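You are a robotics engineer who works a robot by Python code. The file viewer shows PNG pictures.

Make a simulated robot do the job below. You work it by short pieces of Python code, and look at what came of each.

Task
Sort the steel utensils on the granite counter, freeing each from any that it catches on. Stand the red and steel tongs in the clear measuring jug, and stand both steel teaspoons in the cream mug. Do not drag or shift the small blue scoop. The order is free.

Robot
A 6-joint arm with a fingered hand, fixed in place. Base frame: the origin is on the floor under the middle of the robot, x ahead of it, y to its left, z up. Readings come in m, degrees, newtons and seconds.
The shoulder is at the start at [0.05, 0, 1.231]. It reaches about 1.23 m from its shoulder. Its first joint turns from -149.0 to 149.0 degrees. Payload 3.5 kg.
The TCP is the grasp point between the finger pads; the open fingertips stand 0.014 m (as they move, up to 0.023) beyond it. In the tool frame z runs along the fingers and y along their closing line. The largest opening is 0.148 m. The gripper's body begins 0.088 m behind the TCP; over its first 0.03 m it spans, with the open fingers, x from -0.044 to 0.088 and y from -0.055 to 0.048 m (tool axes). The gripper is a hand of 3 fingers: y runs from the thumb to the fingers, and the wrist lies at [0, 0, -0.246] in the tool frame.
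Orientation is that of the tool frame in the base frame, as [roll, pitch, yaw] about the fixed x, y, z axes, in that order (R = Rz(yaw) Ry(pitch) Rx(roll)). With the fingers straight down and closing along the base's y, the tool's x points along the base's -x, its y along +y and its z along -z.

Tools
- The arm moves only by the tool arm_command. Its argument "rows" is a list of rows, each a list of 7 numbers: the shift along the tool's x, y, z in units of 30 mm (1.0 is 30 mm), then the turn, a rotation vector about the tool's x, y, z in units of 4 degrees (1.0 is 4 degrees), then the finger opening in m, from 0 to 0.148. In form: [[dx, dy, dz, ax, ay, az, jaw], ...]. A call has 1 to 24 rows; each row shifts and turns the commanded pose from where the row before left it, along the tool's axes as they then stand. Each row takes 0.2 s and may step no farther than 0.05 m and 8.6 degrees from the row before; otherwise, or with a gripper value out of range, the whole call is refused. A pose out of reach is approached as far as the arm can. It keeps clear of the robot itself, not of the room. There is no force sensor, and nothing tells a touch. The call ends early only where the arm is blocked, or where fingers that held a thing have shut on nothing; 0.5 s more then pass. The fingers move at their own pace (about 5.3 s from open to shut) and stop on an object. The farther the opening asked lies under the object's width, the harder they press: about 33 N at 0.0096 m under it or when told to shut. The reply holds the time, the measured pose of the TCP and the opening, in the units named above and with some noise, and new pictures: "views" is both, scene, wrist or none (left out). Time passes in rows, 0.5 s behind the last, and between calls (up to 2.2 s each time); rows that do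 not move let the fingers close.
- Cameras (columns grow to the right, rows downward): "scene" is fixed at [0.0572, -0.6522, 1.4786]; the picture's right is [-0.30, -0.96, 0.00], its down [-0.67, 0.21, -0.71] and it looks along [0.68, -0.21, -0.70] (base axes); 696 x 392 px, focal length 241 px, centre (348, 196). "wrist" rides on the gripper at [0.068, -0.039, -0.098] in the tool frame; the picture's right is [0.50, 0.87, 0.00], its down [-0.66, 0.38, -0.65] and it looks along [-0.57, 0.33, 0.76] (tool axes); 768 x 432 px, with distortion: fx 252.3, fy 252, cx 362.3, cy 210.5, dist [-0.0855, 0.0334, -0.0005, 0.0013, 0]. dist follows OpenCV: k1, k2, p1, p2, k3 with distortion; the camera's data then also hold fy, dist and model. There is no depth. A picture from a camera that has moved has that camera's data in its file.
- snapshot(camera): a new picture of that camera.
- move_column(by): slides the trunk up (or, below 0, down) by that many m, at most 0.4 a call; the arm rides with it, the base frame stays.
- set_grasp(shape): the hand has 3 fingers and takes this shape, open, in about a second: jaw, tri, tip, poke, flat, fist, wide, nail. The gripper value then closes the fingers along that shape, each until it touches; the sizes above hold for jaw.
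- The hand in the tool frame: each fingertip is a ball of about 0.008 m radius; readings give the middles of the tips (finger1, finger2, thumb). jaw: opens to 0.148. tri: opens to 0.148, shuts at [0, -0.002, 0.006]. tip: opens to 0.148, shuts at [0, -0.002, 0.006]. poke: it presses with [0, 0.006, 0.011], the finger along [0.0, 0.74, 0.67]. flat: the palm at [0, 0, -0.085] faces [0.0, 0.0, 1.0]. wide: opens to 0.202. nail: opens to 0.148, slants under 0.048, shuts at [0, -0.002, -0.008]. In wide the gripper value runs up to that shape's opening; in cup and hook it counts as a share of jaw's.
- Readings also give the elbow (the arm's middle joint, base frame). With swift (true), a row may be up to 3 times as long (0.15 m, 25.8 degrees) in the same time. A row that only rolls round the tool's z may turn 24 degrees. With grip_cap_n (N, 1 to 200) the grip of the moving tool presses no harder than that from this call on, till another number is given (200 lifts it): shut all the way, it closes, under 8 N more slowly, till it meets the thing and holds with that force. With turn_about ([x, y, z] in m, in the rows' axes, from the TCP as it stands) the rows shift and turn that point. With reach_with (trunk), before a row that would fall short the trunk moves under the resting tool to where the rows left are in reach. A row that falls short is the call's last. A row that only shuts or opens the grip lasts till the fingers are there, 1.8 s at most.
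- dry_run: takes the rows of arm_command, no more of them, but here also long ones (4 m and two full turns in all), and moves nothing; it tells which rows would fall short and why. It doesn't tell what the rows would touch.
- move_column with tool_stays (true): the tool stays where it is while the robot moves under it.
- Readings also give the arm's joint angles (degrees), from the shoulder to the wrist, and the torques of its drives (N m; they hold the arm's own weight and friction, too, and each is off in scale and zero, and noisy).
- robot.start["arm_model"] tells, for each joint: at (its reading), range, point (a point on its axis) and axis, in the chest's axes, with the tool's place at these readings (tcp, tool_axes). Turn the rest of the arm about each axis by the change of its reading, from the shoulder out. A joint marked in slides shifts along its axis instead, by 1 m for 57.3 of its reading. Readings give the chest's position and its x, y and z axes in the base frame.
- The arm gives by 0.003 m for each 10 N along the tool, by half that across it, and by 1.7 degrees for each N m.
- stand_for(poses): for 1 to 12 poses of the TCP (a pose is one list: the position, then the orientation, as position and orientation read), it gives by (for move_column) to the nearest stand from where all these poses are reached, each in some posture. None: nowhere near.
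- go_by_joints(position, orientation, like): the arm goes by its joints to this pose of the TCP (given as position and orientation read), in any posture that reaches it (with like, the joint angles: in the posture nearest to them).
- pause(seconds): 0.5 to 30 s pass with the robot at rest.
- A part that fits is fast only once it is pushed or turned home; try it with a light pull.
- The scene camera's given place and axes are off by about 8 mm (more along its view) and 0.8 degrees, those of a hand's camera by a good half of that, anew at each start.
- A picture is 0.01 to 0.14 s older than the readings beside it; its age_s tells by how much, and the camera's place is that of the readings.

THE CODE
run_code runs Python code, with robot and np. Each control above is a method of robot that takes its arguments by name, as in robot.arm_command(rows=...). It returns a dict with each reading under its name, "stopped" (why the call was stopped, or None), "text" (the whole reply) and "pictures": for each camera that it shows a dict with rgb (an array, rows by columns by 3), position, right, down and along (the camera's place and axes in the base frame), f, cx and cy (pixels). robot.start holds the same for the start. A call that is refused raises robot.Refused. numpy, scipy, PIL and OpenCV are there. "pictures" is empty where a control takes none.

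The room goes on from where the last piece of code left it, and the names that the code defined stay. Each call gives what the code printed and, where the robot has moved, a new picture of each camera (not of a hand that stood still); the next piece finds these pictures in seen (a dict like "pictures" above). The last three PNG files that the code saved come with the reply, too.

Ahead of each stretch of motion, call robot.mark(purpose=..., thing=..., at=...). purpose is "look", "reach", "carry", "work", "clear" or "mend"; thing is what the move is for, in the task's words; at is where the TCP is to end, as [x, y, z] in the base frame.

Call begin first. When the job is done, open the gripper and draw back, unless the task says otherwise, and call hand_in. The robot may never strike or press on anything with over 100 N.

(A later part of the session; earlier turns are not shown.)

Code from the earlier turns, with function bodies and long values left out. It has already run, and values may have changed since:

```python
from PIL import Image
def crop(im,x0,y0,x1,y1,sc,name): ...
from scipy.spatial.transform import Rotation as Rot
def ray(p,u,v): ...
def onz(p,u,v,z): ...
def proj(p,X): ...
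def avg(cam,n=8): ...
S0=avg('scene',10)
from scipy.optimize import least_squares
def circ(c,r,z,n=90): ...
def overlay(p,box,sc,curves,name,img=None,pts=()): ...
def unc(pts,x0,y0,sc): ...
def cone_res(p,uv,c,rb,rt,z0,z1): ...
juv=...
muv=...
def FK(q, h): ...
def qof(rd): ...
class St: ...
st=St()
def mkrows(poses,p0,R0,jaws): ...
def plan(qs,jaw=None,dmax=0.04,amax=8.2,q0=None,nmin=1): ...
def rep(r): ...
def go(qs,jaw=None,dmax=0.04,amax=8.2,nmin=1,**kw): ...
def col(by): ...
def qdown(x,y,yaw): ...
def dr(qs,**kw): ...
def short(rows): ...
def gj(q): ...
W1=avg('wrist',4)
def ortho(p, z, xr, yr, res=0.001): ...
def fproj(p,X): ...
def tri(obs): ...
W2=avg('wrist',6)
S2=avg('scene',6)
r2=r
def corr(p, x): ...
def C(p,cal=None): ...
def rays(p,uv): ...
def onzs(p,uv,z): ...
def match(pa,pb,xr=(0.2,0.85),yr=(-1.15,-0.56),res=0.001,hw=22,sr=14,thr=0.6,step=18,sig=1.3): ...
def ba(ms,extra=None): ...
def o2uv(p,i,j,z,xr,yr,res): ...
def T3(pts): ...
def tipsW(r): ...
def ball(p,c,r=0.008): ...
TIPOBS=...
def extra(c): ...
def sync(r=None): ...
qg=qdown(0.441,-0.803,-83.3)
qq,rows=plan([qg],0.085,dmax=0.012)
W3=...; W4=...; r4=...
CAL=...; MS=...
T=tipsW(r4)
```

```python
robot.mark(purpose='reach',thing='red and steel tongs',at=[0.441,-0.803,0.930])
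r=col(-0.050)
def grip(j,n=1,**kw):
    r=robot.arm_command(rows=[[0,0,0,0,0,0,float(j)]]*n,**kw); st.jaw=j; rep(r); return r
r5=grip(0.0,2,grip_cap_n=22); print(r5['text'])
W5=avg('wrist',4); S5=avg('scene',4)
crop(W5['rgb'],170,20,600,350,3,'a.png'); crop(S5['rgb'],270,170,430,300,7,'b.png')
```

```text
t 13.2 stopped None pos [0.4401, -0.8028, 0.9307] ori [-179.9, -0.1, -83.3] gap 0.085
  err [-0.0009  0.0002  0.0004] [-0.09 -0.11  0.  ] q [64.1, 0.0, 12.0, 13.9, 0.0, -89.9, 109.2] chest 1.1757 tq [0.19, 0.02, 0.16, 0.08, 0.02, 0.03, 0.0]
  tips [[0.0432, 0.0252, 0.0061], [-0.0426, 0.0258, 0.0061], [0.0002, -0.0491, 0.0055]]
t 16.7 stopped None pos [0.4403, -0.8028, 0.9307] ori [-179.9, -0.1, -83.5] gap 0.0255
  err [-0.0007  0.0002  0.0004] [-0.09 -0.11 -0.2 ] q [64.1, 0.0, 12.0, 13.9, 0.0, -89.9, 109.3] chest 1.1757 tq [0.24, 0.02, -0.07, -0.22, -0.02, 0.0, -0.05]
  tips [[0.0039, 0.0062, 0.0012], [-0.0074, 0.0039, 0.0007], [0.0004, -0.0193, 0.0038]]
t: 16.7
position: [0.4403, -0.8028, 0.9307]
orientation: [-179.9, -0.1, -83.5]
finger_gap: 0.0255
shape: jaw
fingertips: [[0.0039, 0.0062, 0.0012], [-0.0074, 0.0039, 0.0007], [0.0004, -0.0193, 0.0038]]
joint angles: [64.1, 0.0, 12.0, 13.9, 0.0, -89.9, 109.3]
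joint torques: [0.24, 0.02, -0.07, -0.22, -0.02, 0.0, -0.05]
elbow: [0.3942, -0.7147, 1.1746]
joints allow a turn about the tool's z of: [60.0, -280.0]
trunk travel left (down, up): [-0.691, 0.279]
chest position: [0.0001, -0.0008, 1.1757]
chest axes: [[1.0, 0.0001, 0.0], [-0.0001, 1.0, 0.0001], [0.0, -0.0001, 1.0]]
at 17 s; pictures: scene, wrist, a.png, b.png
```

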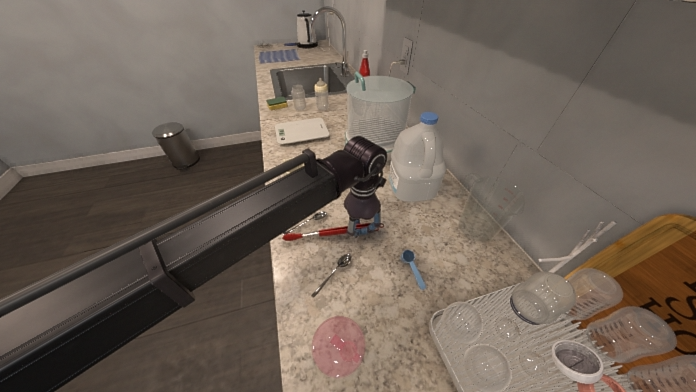

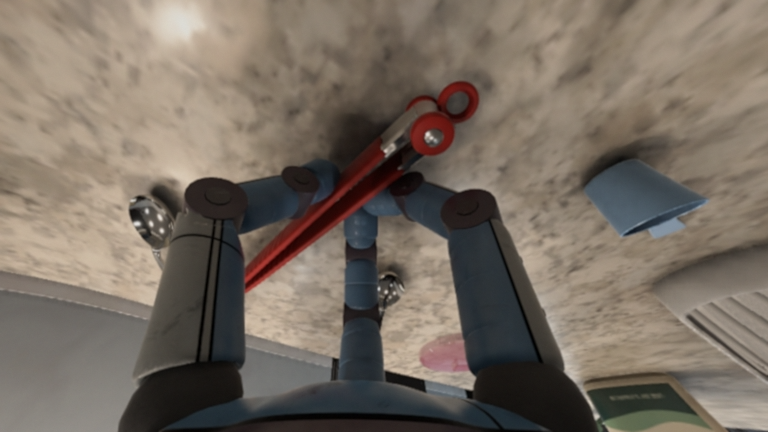

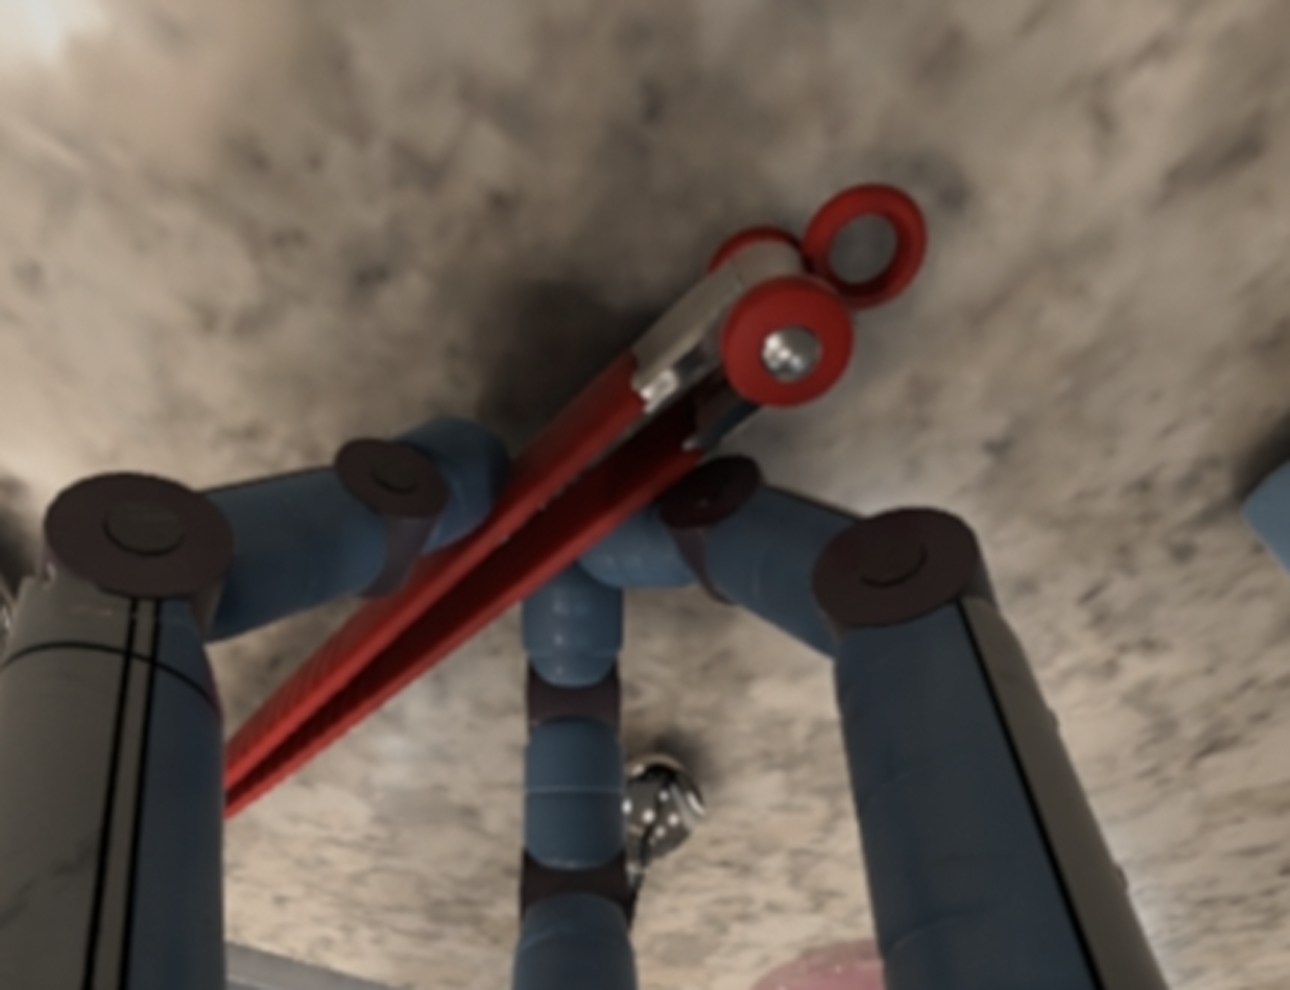

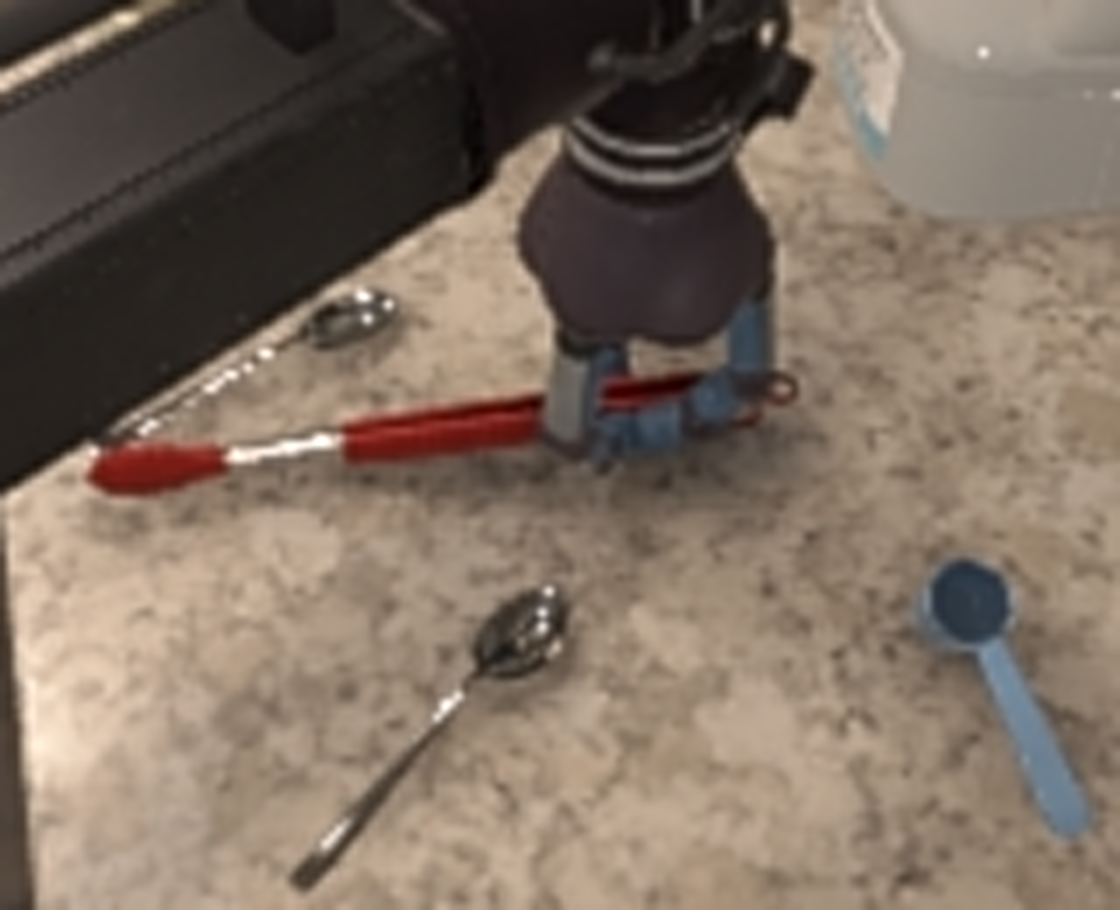

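```python
def totool(X,r):
    return Rot.from_euler('xyz',r['orientation'],degrees=True).inv().apply(np.array(X)-r['position']).round(4)
X=tri([(C(W5),(458,102)),(C(S5),(381.3,225))]); print(X,totool(X[0],r5))
robot.mark(purpose='carry',thing='red and steel tongs',at=[0.36,-1.14,1.13])
r6=col(0.04)
W6=avg('wrist',4); S6=avg('scene',4)
crop(W6['rgb'],170,20,600,350,3,'a.png'); crop(S6['rgb'],270,170,430,300,7,'b.png')
```

```text
(array([ 0.4362, -0.8646,  0.9285]), [0.0002, 0.0002]) [0.0609 0.0111 0.0023]
t 17.9 stopped None pos [0.4395, -0.8029, 0.9699] ori [-180.0, -0.2, -83.3] gap 0.0223
  err [-0.0015  0.0001 -0.0004] [-0.2  -0.02  0.  ] q [64.1, 0.0, 12.0, 13.9, 0.0, -89.8, 109.2] chest 1.2171 tq [-0.04, 0.01, 0.2, -0.13, 0.03, -0.02, -0.03]
  tips [[0.0032, 0.006, 0.0003], [-0.0084, 0.0041, 0.0012], [0.0001, -0.0201, 0.0058]]
at 18 s; pictures: scene, wrist, a.png, b.png
```

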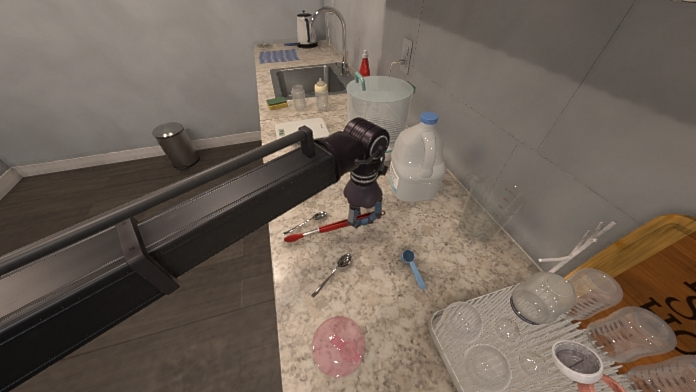

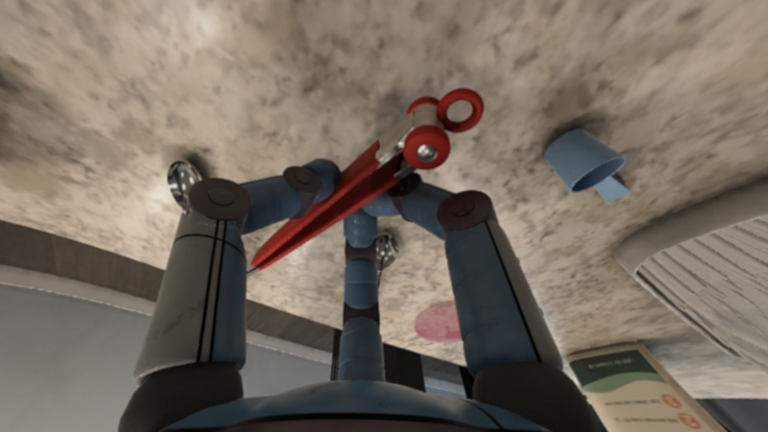

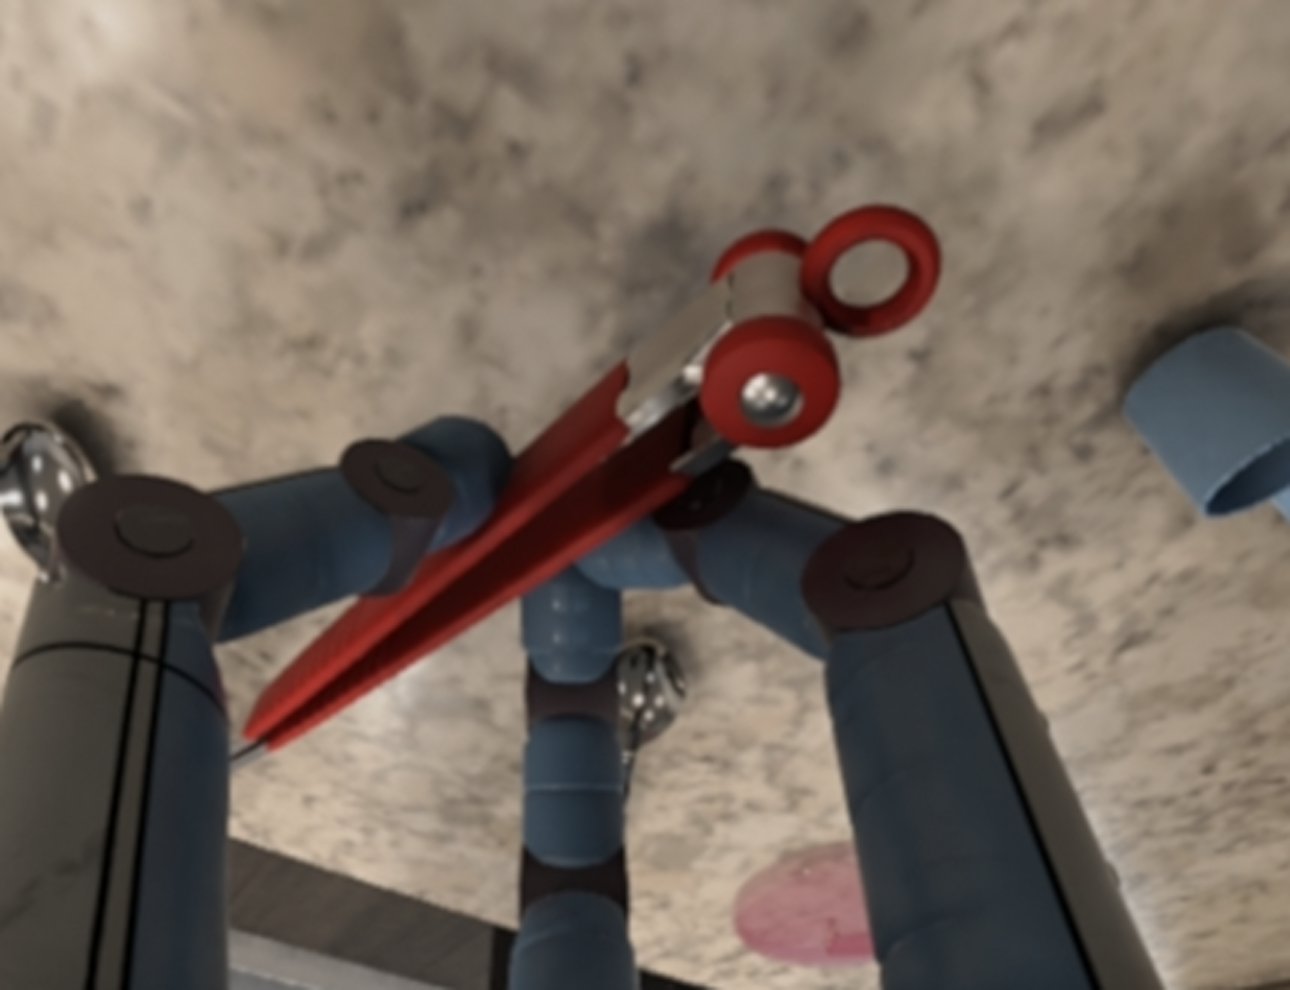

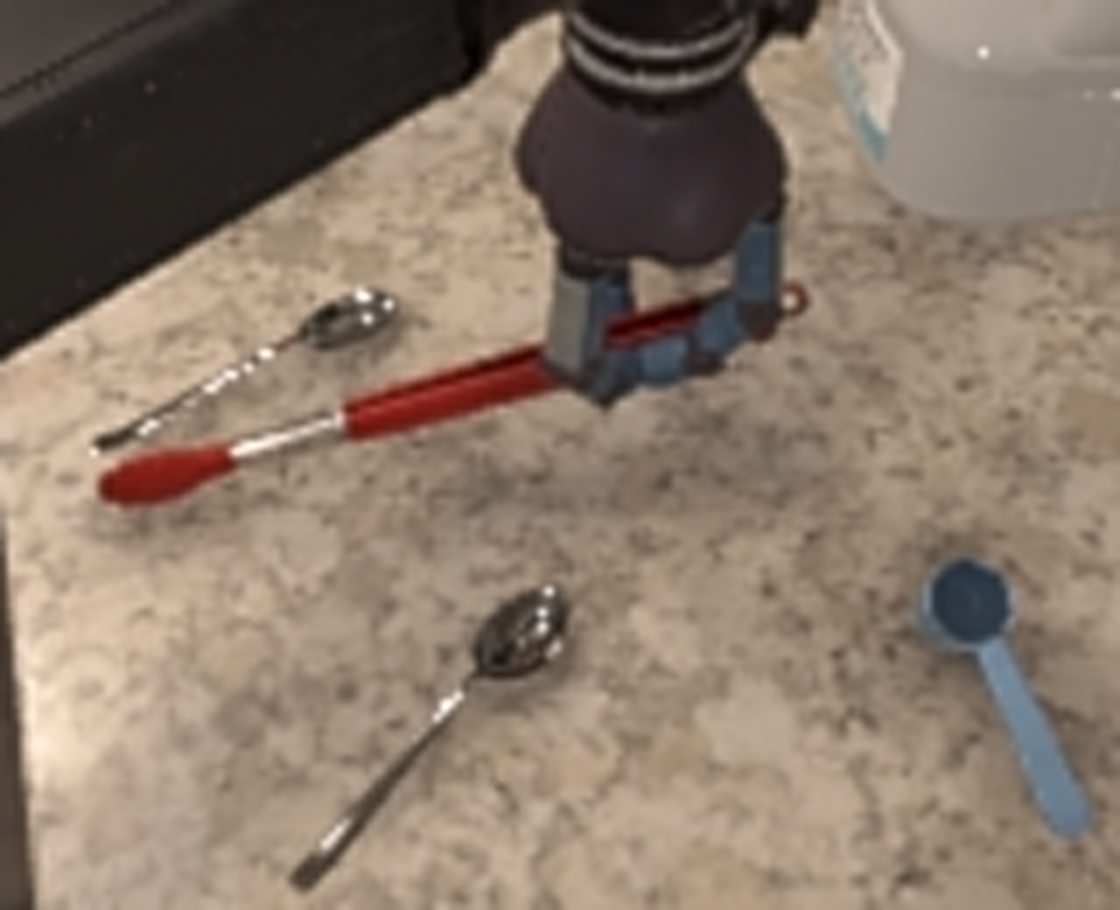

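```python
X=tri([(C(W6),(460,109.5)),(C(S6),(382.5,212.4))]); print('ring',X,totool(X[0],r6))
X=tri([(C(W6),(256,266)),(C(S6),(318.7,229.5))]); print('grip end',X,totool(X[0],r6))
r7=col(0.06)
W7=avg('wrist',4); S7=avg('scene',4)
crop(W7['rgb'],170,20,600,350,3,'a.png'); crop(S7['rgb'],270,150,430,280,7,'b.png')
```

```text
ring (array([ 0.4389, -0.8636,  0.9801]), [0.0005, 0.0005]) [ 0.0603  0.0077 -0.01  ]
grip end (array([ 0.4569, -0.6904,  0.9503]), [0.0016, 0.0016]) [-0.1098 -0.0304  0.0192]
t 19.1 stopped None pos [0.4401, -0.8038, 1.0307] ori [179.9, -0.3, -83.3] gap 0.0223
  err [-0.0009 -0.0008  0.0004] [-0.31  0.06 -0.  ] q [64.1, 0.0, 12.0, 13.9, 0.0, -89.7, 109.3] chest 1.2769 tq [-0.03, -0.02, 0.25, 0.21, 0.04, -0.04, 0.0]
  tips [[0.0021, 0.0057, 0.0015], [-0.0084, 0.0041, 0.0012], [0.0001, -0.0201, 0.0058]]
at 19 s; pictures: scene, wrist, a.png, b.png
```

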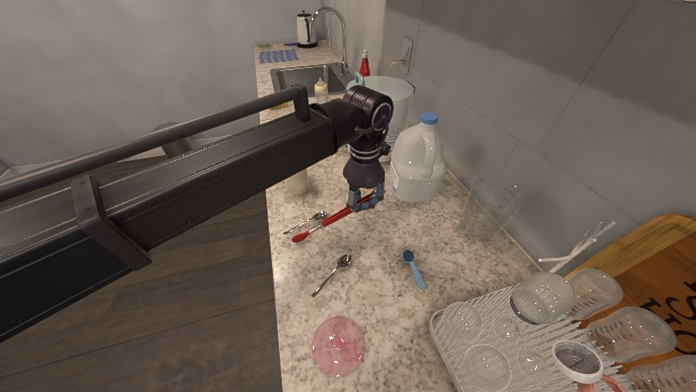

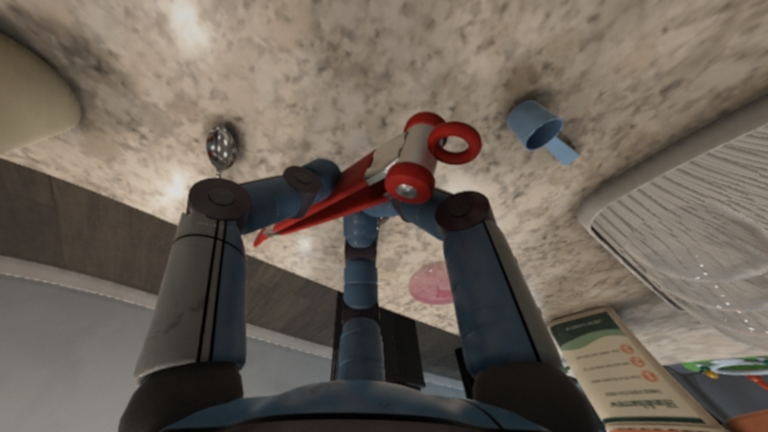

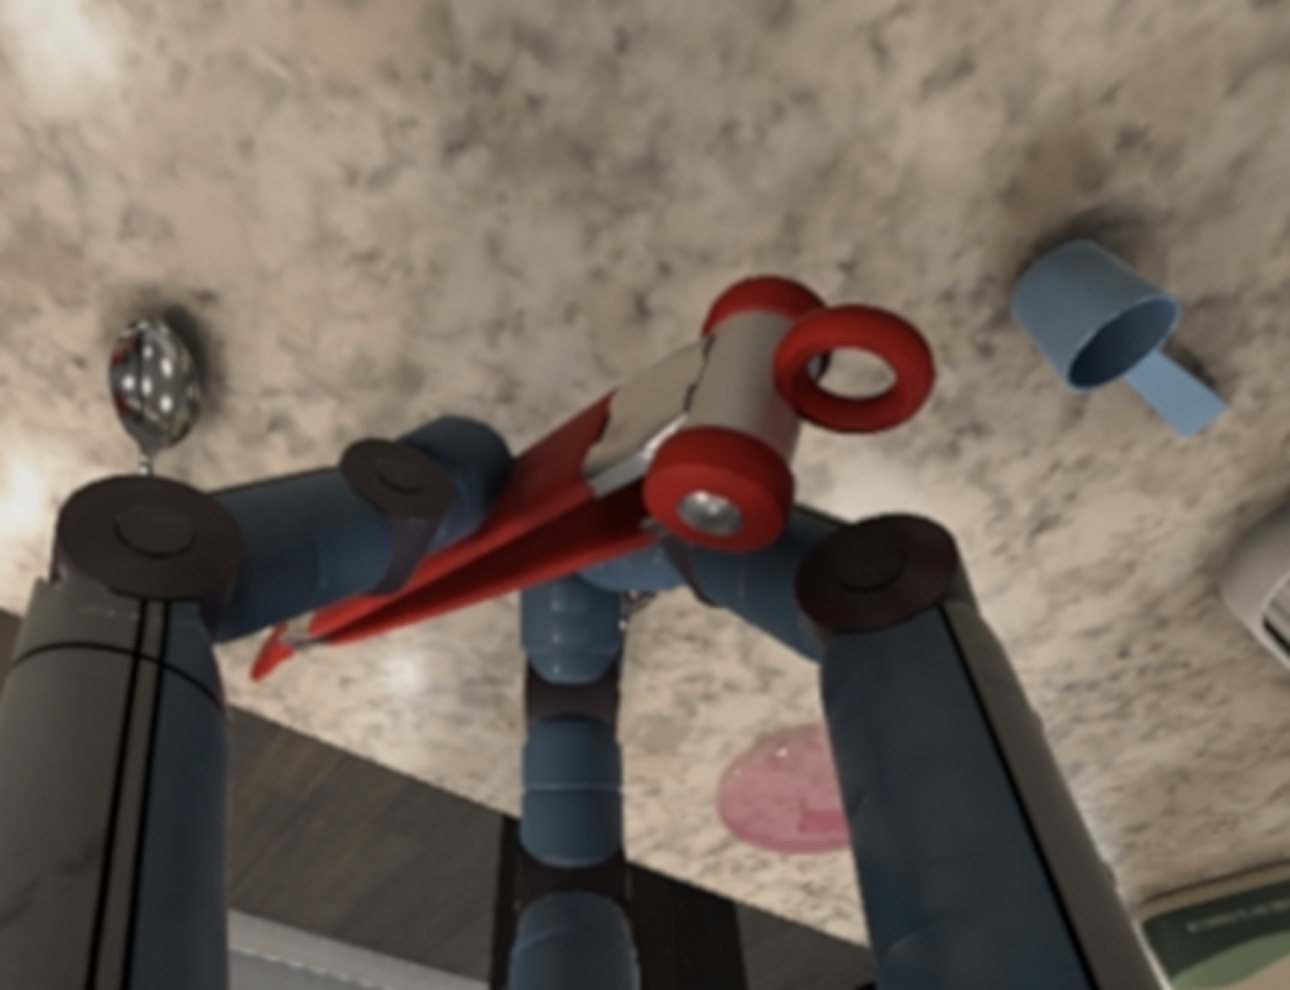

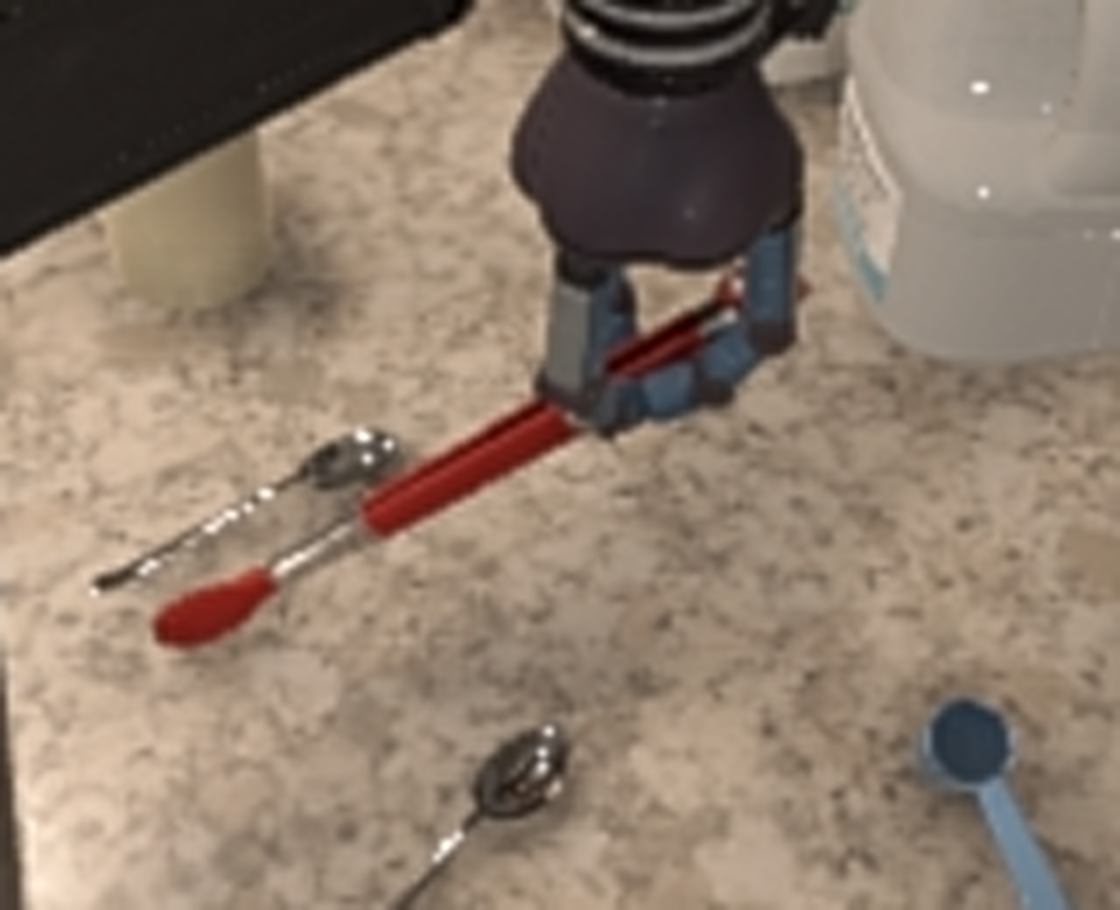

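```python
X=tri([(C(W7),(454.5,142.5)),(C(S7),(382,191))]); print('ring',X,totool(X[0],r7)); ring_t=totool(X[0],r7)
X=tri([(C(W7),(254.5,245.5)),(C(S7),(291.7,240))]); print('tip',X,totool(X[0],r7)); tip_t=totool(X[0],r7)
ZC=0.910
f=least_squares(lambda x:cone_res(C(S0),juv,x[:2],x[2],x[3],ZC,ZC+x[4]),[0.36,-1.14,0.05,0.065,0.15],diff_step=1e-3)
print('jug',f.x.round(4)); J=f.x
f=least_squares(lambda x:cone_res(C(S0),muv,x[:2],x[2],x[3],ZC,ZC+x[4]),[0.71,-0.665,0.035,0.038,0.095],diff_step=1e-3)
print('mug',f.x.round(4)); M=f.x
print('wall',onz(C(S0),447,169,ZC),onz(C(S0),542,271,ZC))
overlay(C(W1),(0,0,768,432),2,[circ(J,J[2],ZC),circ(J,J[3],ZC+J[4]),circ(M,M[2],ZC),circ(M,M[3],ZC+M[4])],'a.png')
crop(S0['rgb'],600,0,696,50,10,'b.png')
Image.fromarray(ortho(C(S0),ZC,(0.05,1.0),(-1.3,-0.5),0.001)).save('c.png')
o,d=ray(C(S0),688,1)
for y in (-0.9,-1.0,-1.1,-1.2): print(o+d*(y-o[1])/d[1])
```

```text
ring (array([ 0.4421, -0.8563,  1.059 ]), [0.0003, 0.0003]) [ 0.0525  0.0042 -0.028 ]
tip (array([ 0.4556, -0.6158,  0.9344]), [0.0015, 0.0015]) [-0.1854 -0.0375  0.0953]
jug [ 0.3598 -1.126   0.046   0.0581  0.145 ]
mug [ 0.6866 -0.6627  0.0374  0.0396  0.0903]
wall [ 0.61914568 -1.19907735  0.91      ] [ 0.20007989 -1.19992617  0.91      ]
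[ 0.17680885 -0.9         1.44855397]
[ 0.22479721 -1.          1.4398144 ]
[ 0.27278557 -1.1         1.43107483]
[ 0.32077392 -1.2         1.42233526]
at 19 s; pictures: a.png, b.png, c.png
```

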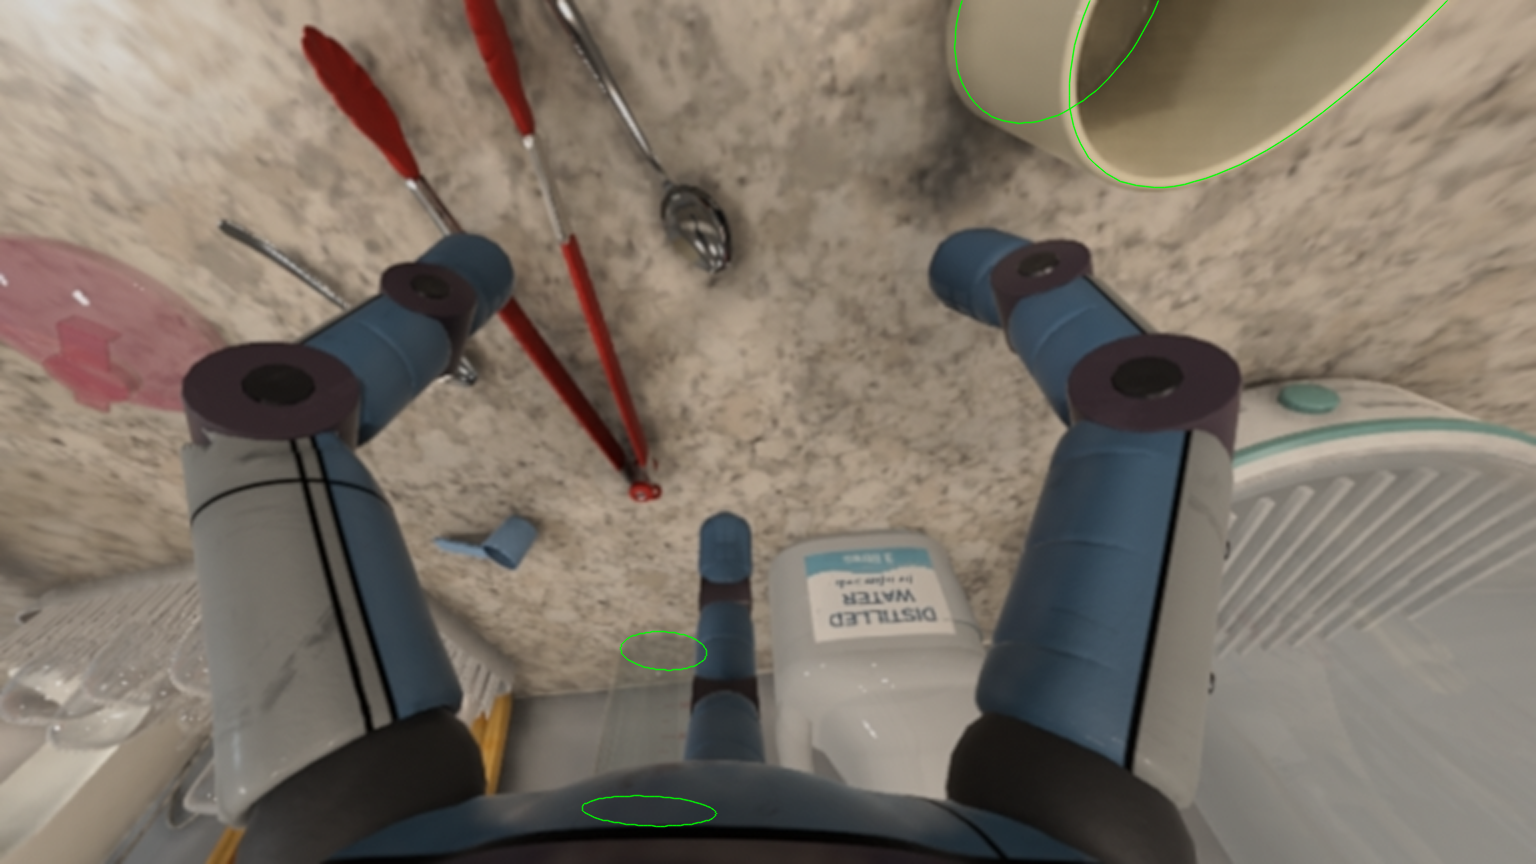

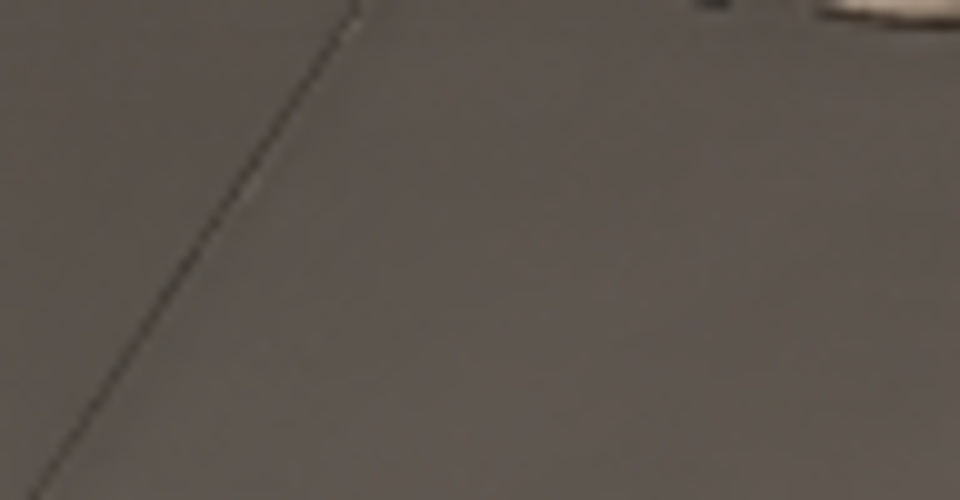

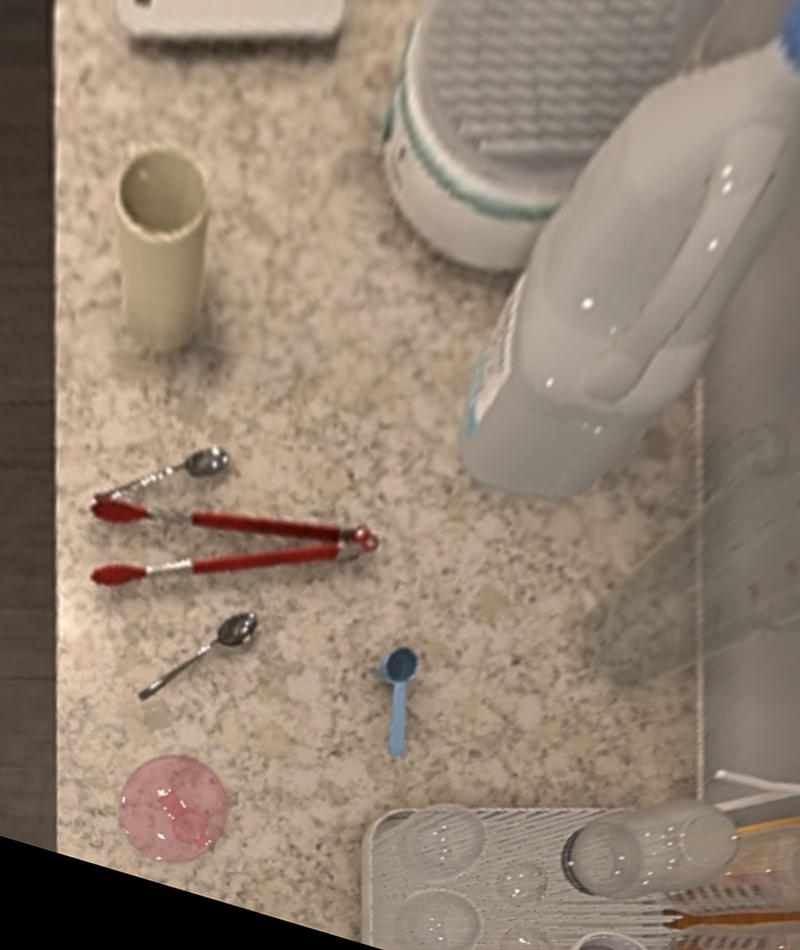

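```python
r8=col(0.055)
W8=avg('wrist',4); S8=avg('scene',4)
crop(W8['rgb'],170,20,600,350,3,'a.png'); crop(S8['rgb'],270,140,430,270,7,'b.png')
```

```text
t 20.3 stopped None pos [0.4386, -0.8027, 1.0854] ori [-180.0, -0.3, -83.3] gap 0.0222
  err [-0.0024  0.0003  0.0001] [-0.3  -0.04  0.  ] q [64.1, 0.0, 12.0, 13.9, 0.0, -89.7, 109.2] chest 1.3309 tq [-0.21, 0.01, -0.27, -0.33, 0.03, -0.05, 0.0]
  tips [[0.0021, 0.0057, 0.0015], [-0.0084, 0.0041, 0.0012], [0.0001, -0.0201, 0.0058]]
at 20 s; pictures: scene, wrist, a.png, b.png
```

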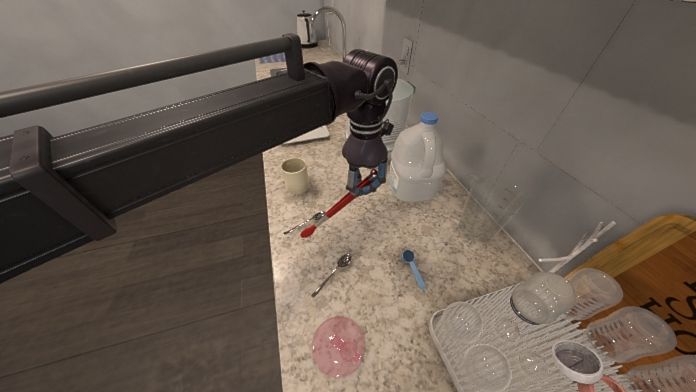

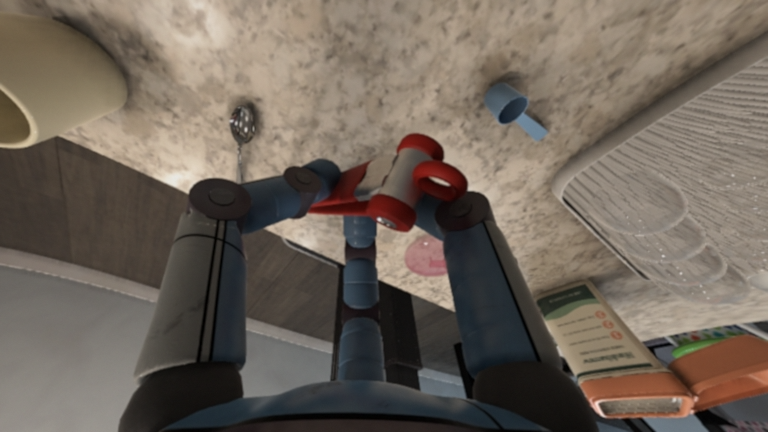

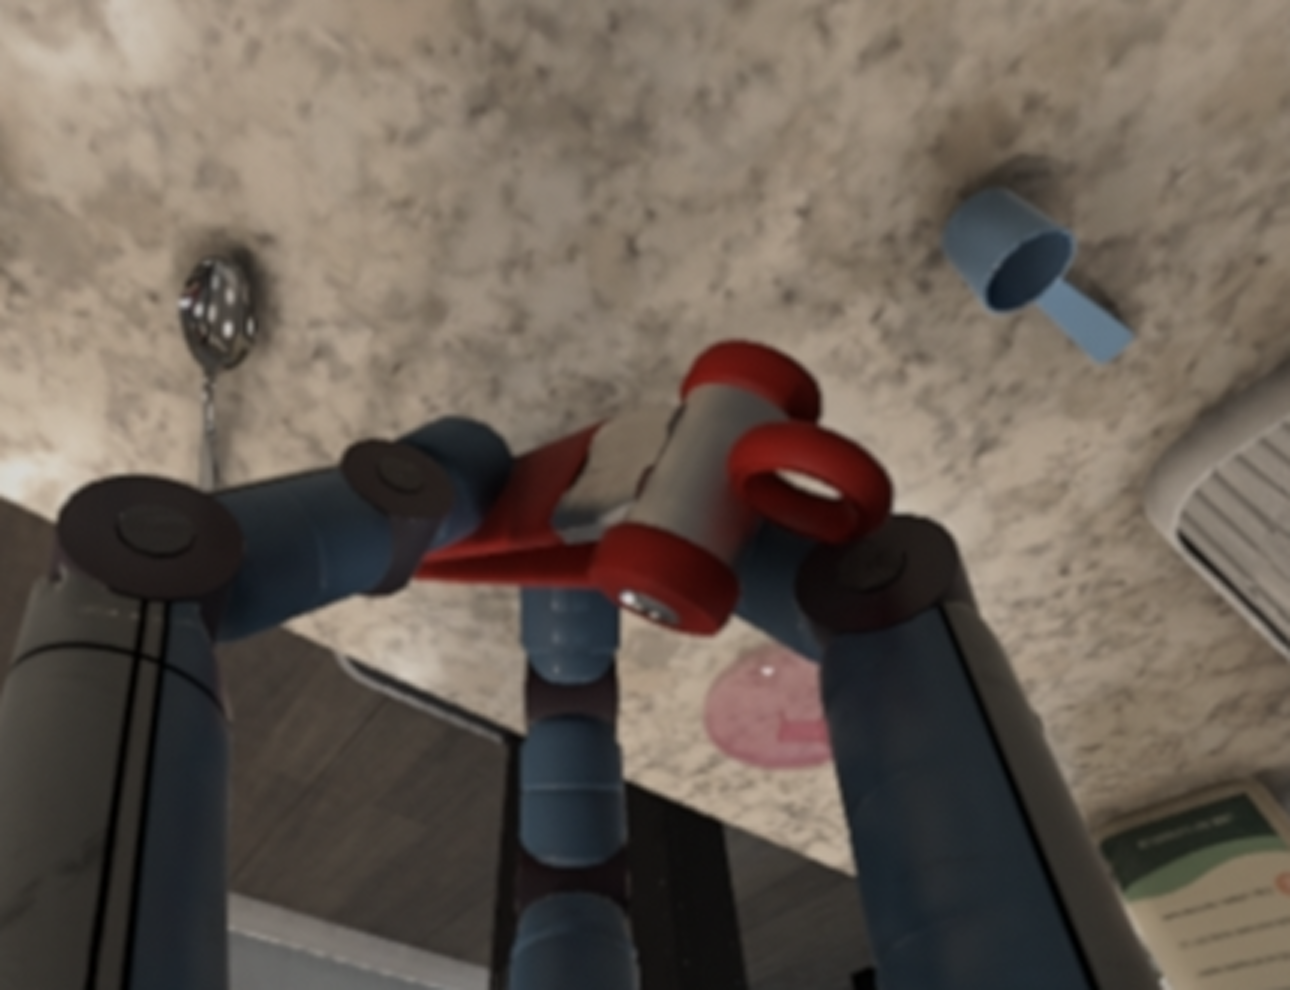

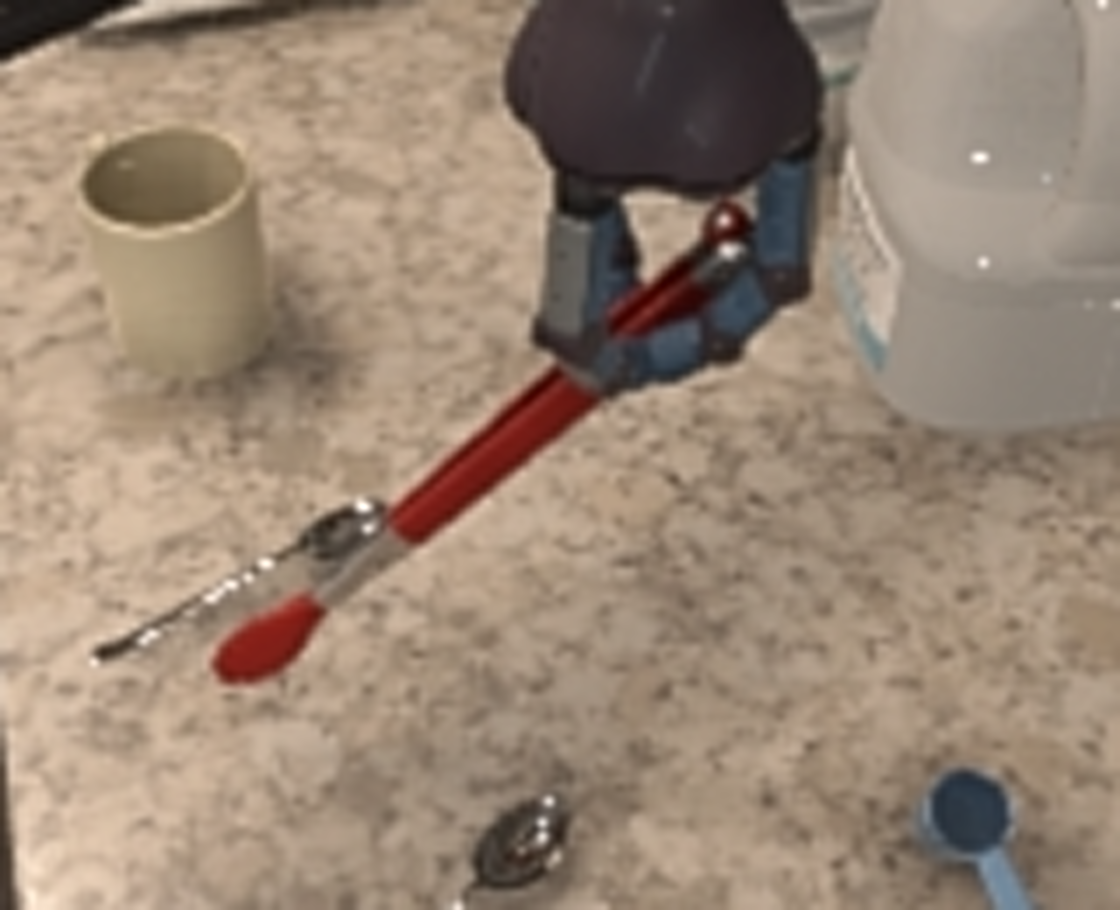

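```python
def tip_from_scene(p,uv,r,L=0.2095):
    R=Rot.from_euler('xyz',r['orientation'],degrees=True); c=np.array(r['position'])+R.apply([-0.002,-0.007,0.002])
    o,d=ray(C(p),*uv); b=d@(c-o); disc=b*b-((c-o)@(c-o)-L*L)
    return [(o+d*(b+s*np.sqrt(max(disc,0)))).round(4) for s in(-1,1)]
for X in tip_from_scene(S8,(300.5,235.6),r8): print(X,totool(X,r8))
tip_t=totool(X,r8)
def q_for_point(pt,xy,q6,q7,q5=0):
    f=least_squares(lambda x:(lambda pr:(pr[0]+pr[1].apply(pt))[:2]-np.array(xy))(FK([x[0],x[1],q5,q6,q7],1.2)),[60,0.8],x_scale=[50,1])
    return np.array([f.x[0],f.x[1],q5,q6,q7])
def ptw(pt,q=None,h=None):
    p,R=FK(st.q if q is None else q,st.h if h is None else h); return p+R.apply(pt)
def go(qs,jaw=None,dmax=0.03,amax=6,nmin=1,do=True,**kw):
    for k in (1,0.85,0.7,0.58,0.48,0.4,0.3):
        qq,rows=plan(qs,jaw,dmax*k,amax*k,nmin=nmin); ok=False
        for dz in (0,0.0007,-0.0007,0.0014,-0.0014):
            rr=[list(x) for x in rows]; dd=FK(st.q,st.h)[1].inv().apply([0,0,dz])/0.03
            for i in range(3): rr[0][i]+=float(dd[i])
            if len(rr)>1:
                m=min(len(rr),24)-1; dd=FK(qq[m-1],st.h)[1].inv().apply([0,0,-dz])/0.03
                for i in range(3): rr[m][i]+=float(dd[i])
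            if short(rr[:24]).startswith('every'): ok=True; break
        if ok: break
    print('plan rows',len(rr),'k',k,'dz',dz,'ok',ok)
    if not ok: print(short(rr[:24])); return None
    if not do: return qq
    r=robot.arm_command(rows=rr[:24],**kw); m=min(len(rr),24)-1
    st.q=qq[m]; st.jaw=rr[-1][6]; rep(r)
    if 'out of reach' in r['text'] or r['stopped']: print(r['text']); sync(r); return r
    if len(rr)>24: return go(qq[24:][::-1][::3][::-1],jaw,dmax,amax,1,True,**kw)
    return r
t0=ptw(tip_t)
way=[q_for_point(tip_t,t0[:2]+[0,-0.003],-70,99),q_for_point(tip_t,t0[:2]+[-0.003,-0.025],-50,89),q_for_point(tip_t,(0.43,-0.80),-27,80)]
qq=go(way,do=False)
for q in qq: print(q.round(2),FK(q,st.h)[0].round(3),ptw(tip_t,q).round(3))
```

```text
[ 0.3112 -0.6474  1.135 ] [-0.1688  0.1084 -0.0505]
[ 0.4523 -0.6414  0.9465] [-0.1593 -0.0324  0.1381]
plan rows 12 k 1 dz 0 ok True
[ 63.48   0.86   0.   -85.   106.67] [ 0.444 -0.79   1.086] [ 0.455 -0.639  0.936]
[ 62.98   0.83   0.   -79.97 104.08] [ 0.447 -0.778  1.089] [ 0.455 -0.639  0.928]
[ 62.52   0.8    0.   -74.91 101.49] [ 0.449 -0.766  1.094] [ 0.455 -0.641  0.921]
[ 62.14   0.77   0.   -69.8   98.9 ] [ 0.449 -0.755  1.1  ] [ 0.455 -0.644  0.918]
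[ 61.77   0.74   0.   -64.7   96.27] [ 0.447 -0.74   1.109] [ 0.453 -0.646  0.918]
[ 61.43   0.7    0.   -59.59  93.62] [ 0.444 -0.724  1.119] [ 0.45  -0.646  0.921]
[ 61.17   0.67   0.   -54.39  91.03] [ 0.442 -0.712  1.131] [ 0.449 -0.652  0.927]
[ 61.1    0.65   0.   -49.05  88.58] [ 0.442 -0.711  1.145] [ 0.452 -0.67   0.936]
[ 61.45   0.64   0.   -43.54  86.23] [ 0.44  -0.717  1.162] [ 0.454 -0.697  0.95 ]
[ 62.28   0.63   0.   -37.93  83.97] [ 0.432 -0.727  1.18 ] [ 0.45  -0.728  0.967]
[ 63.48   0.62   0.   -32.29  81.84] [ 0.42  -0.741  1.2  ] [ 0.441 -0.763  0.989]
[ 64.87   0.62   0.   -27.    80.  ] [ 0.405 -0.757  1.219] [ 0.43  -0.8    1.012]
at 20 s; pictures: scene, wrist
```

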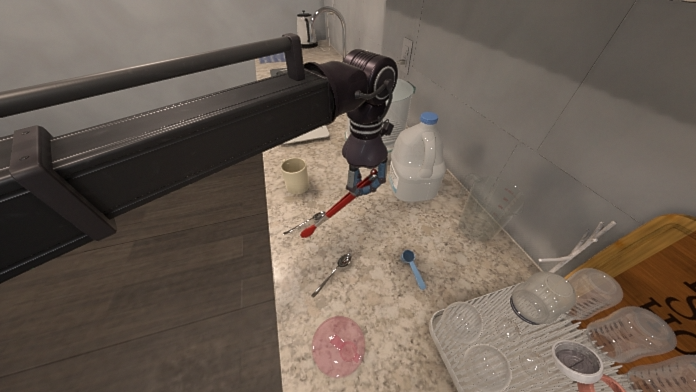

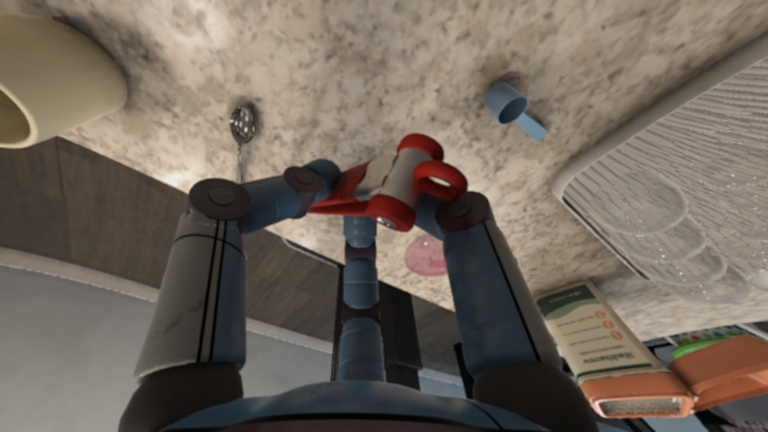

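```python
robot.mark(purpose='carry',thing='red and steel tongs',at=[0.35,-1.08,1.12])
way=[q_for_point(tip_t,t0[:2]+[0,-0.003],-70,99),q_for_point(tip_t,t0[:2]+[-0.003,-0.03],-50,89),q_for_point(tip_t,(0.425,-0.83),-27,81),q_for_point(tip_t,(0.385,-0.98),-12,78.5)]
r9=go(way,amax=5)
W9=avg('wrist',4); S9=avg('scene',4)
crop(W9['rgb'],0,0,768,432,2,'a.png'); crop(S9['rgb'],330,40,560,270,5,'b.png')
```

```text
plan rows 19 k 1 dz 0 ok True
t 24.9 stopped None pos [0.3511, -0.8848, 1.2799] ori [136.9, -73.6, -26.7] gap 0.0198
  err [-0.0011 -0.0006 -0.    ] [-0.06 -0.15  0.11] q [71.3, 0.0, 6.4, 8.1, 2.1, -12.0, 76.4] chest 1.3309 tq [0.58, -0.01, 0.27, 0.22, -0.04, 1.39, 0.11]
  tips [[0.0019, 0.0051, 0.0012], [-0.0078, 0.0039, 0.0019], [0.0004, -0.0185, 0.0049]]
at 25 s; pictures: scene, wrist, a.png, b.png
```

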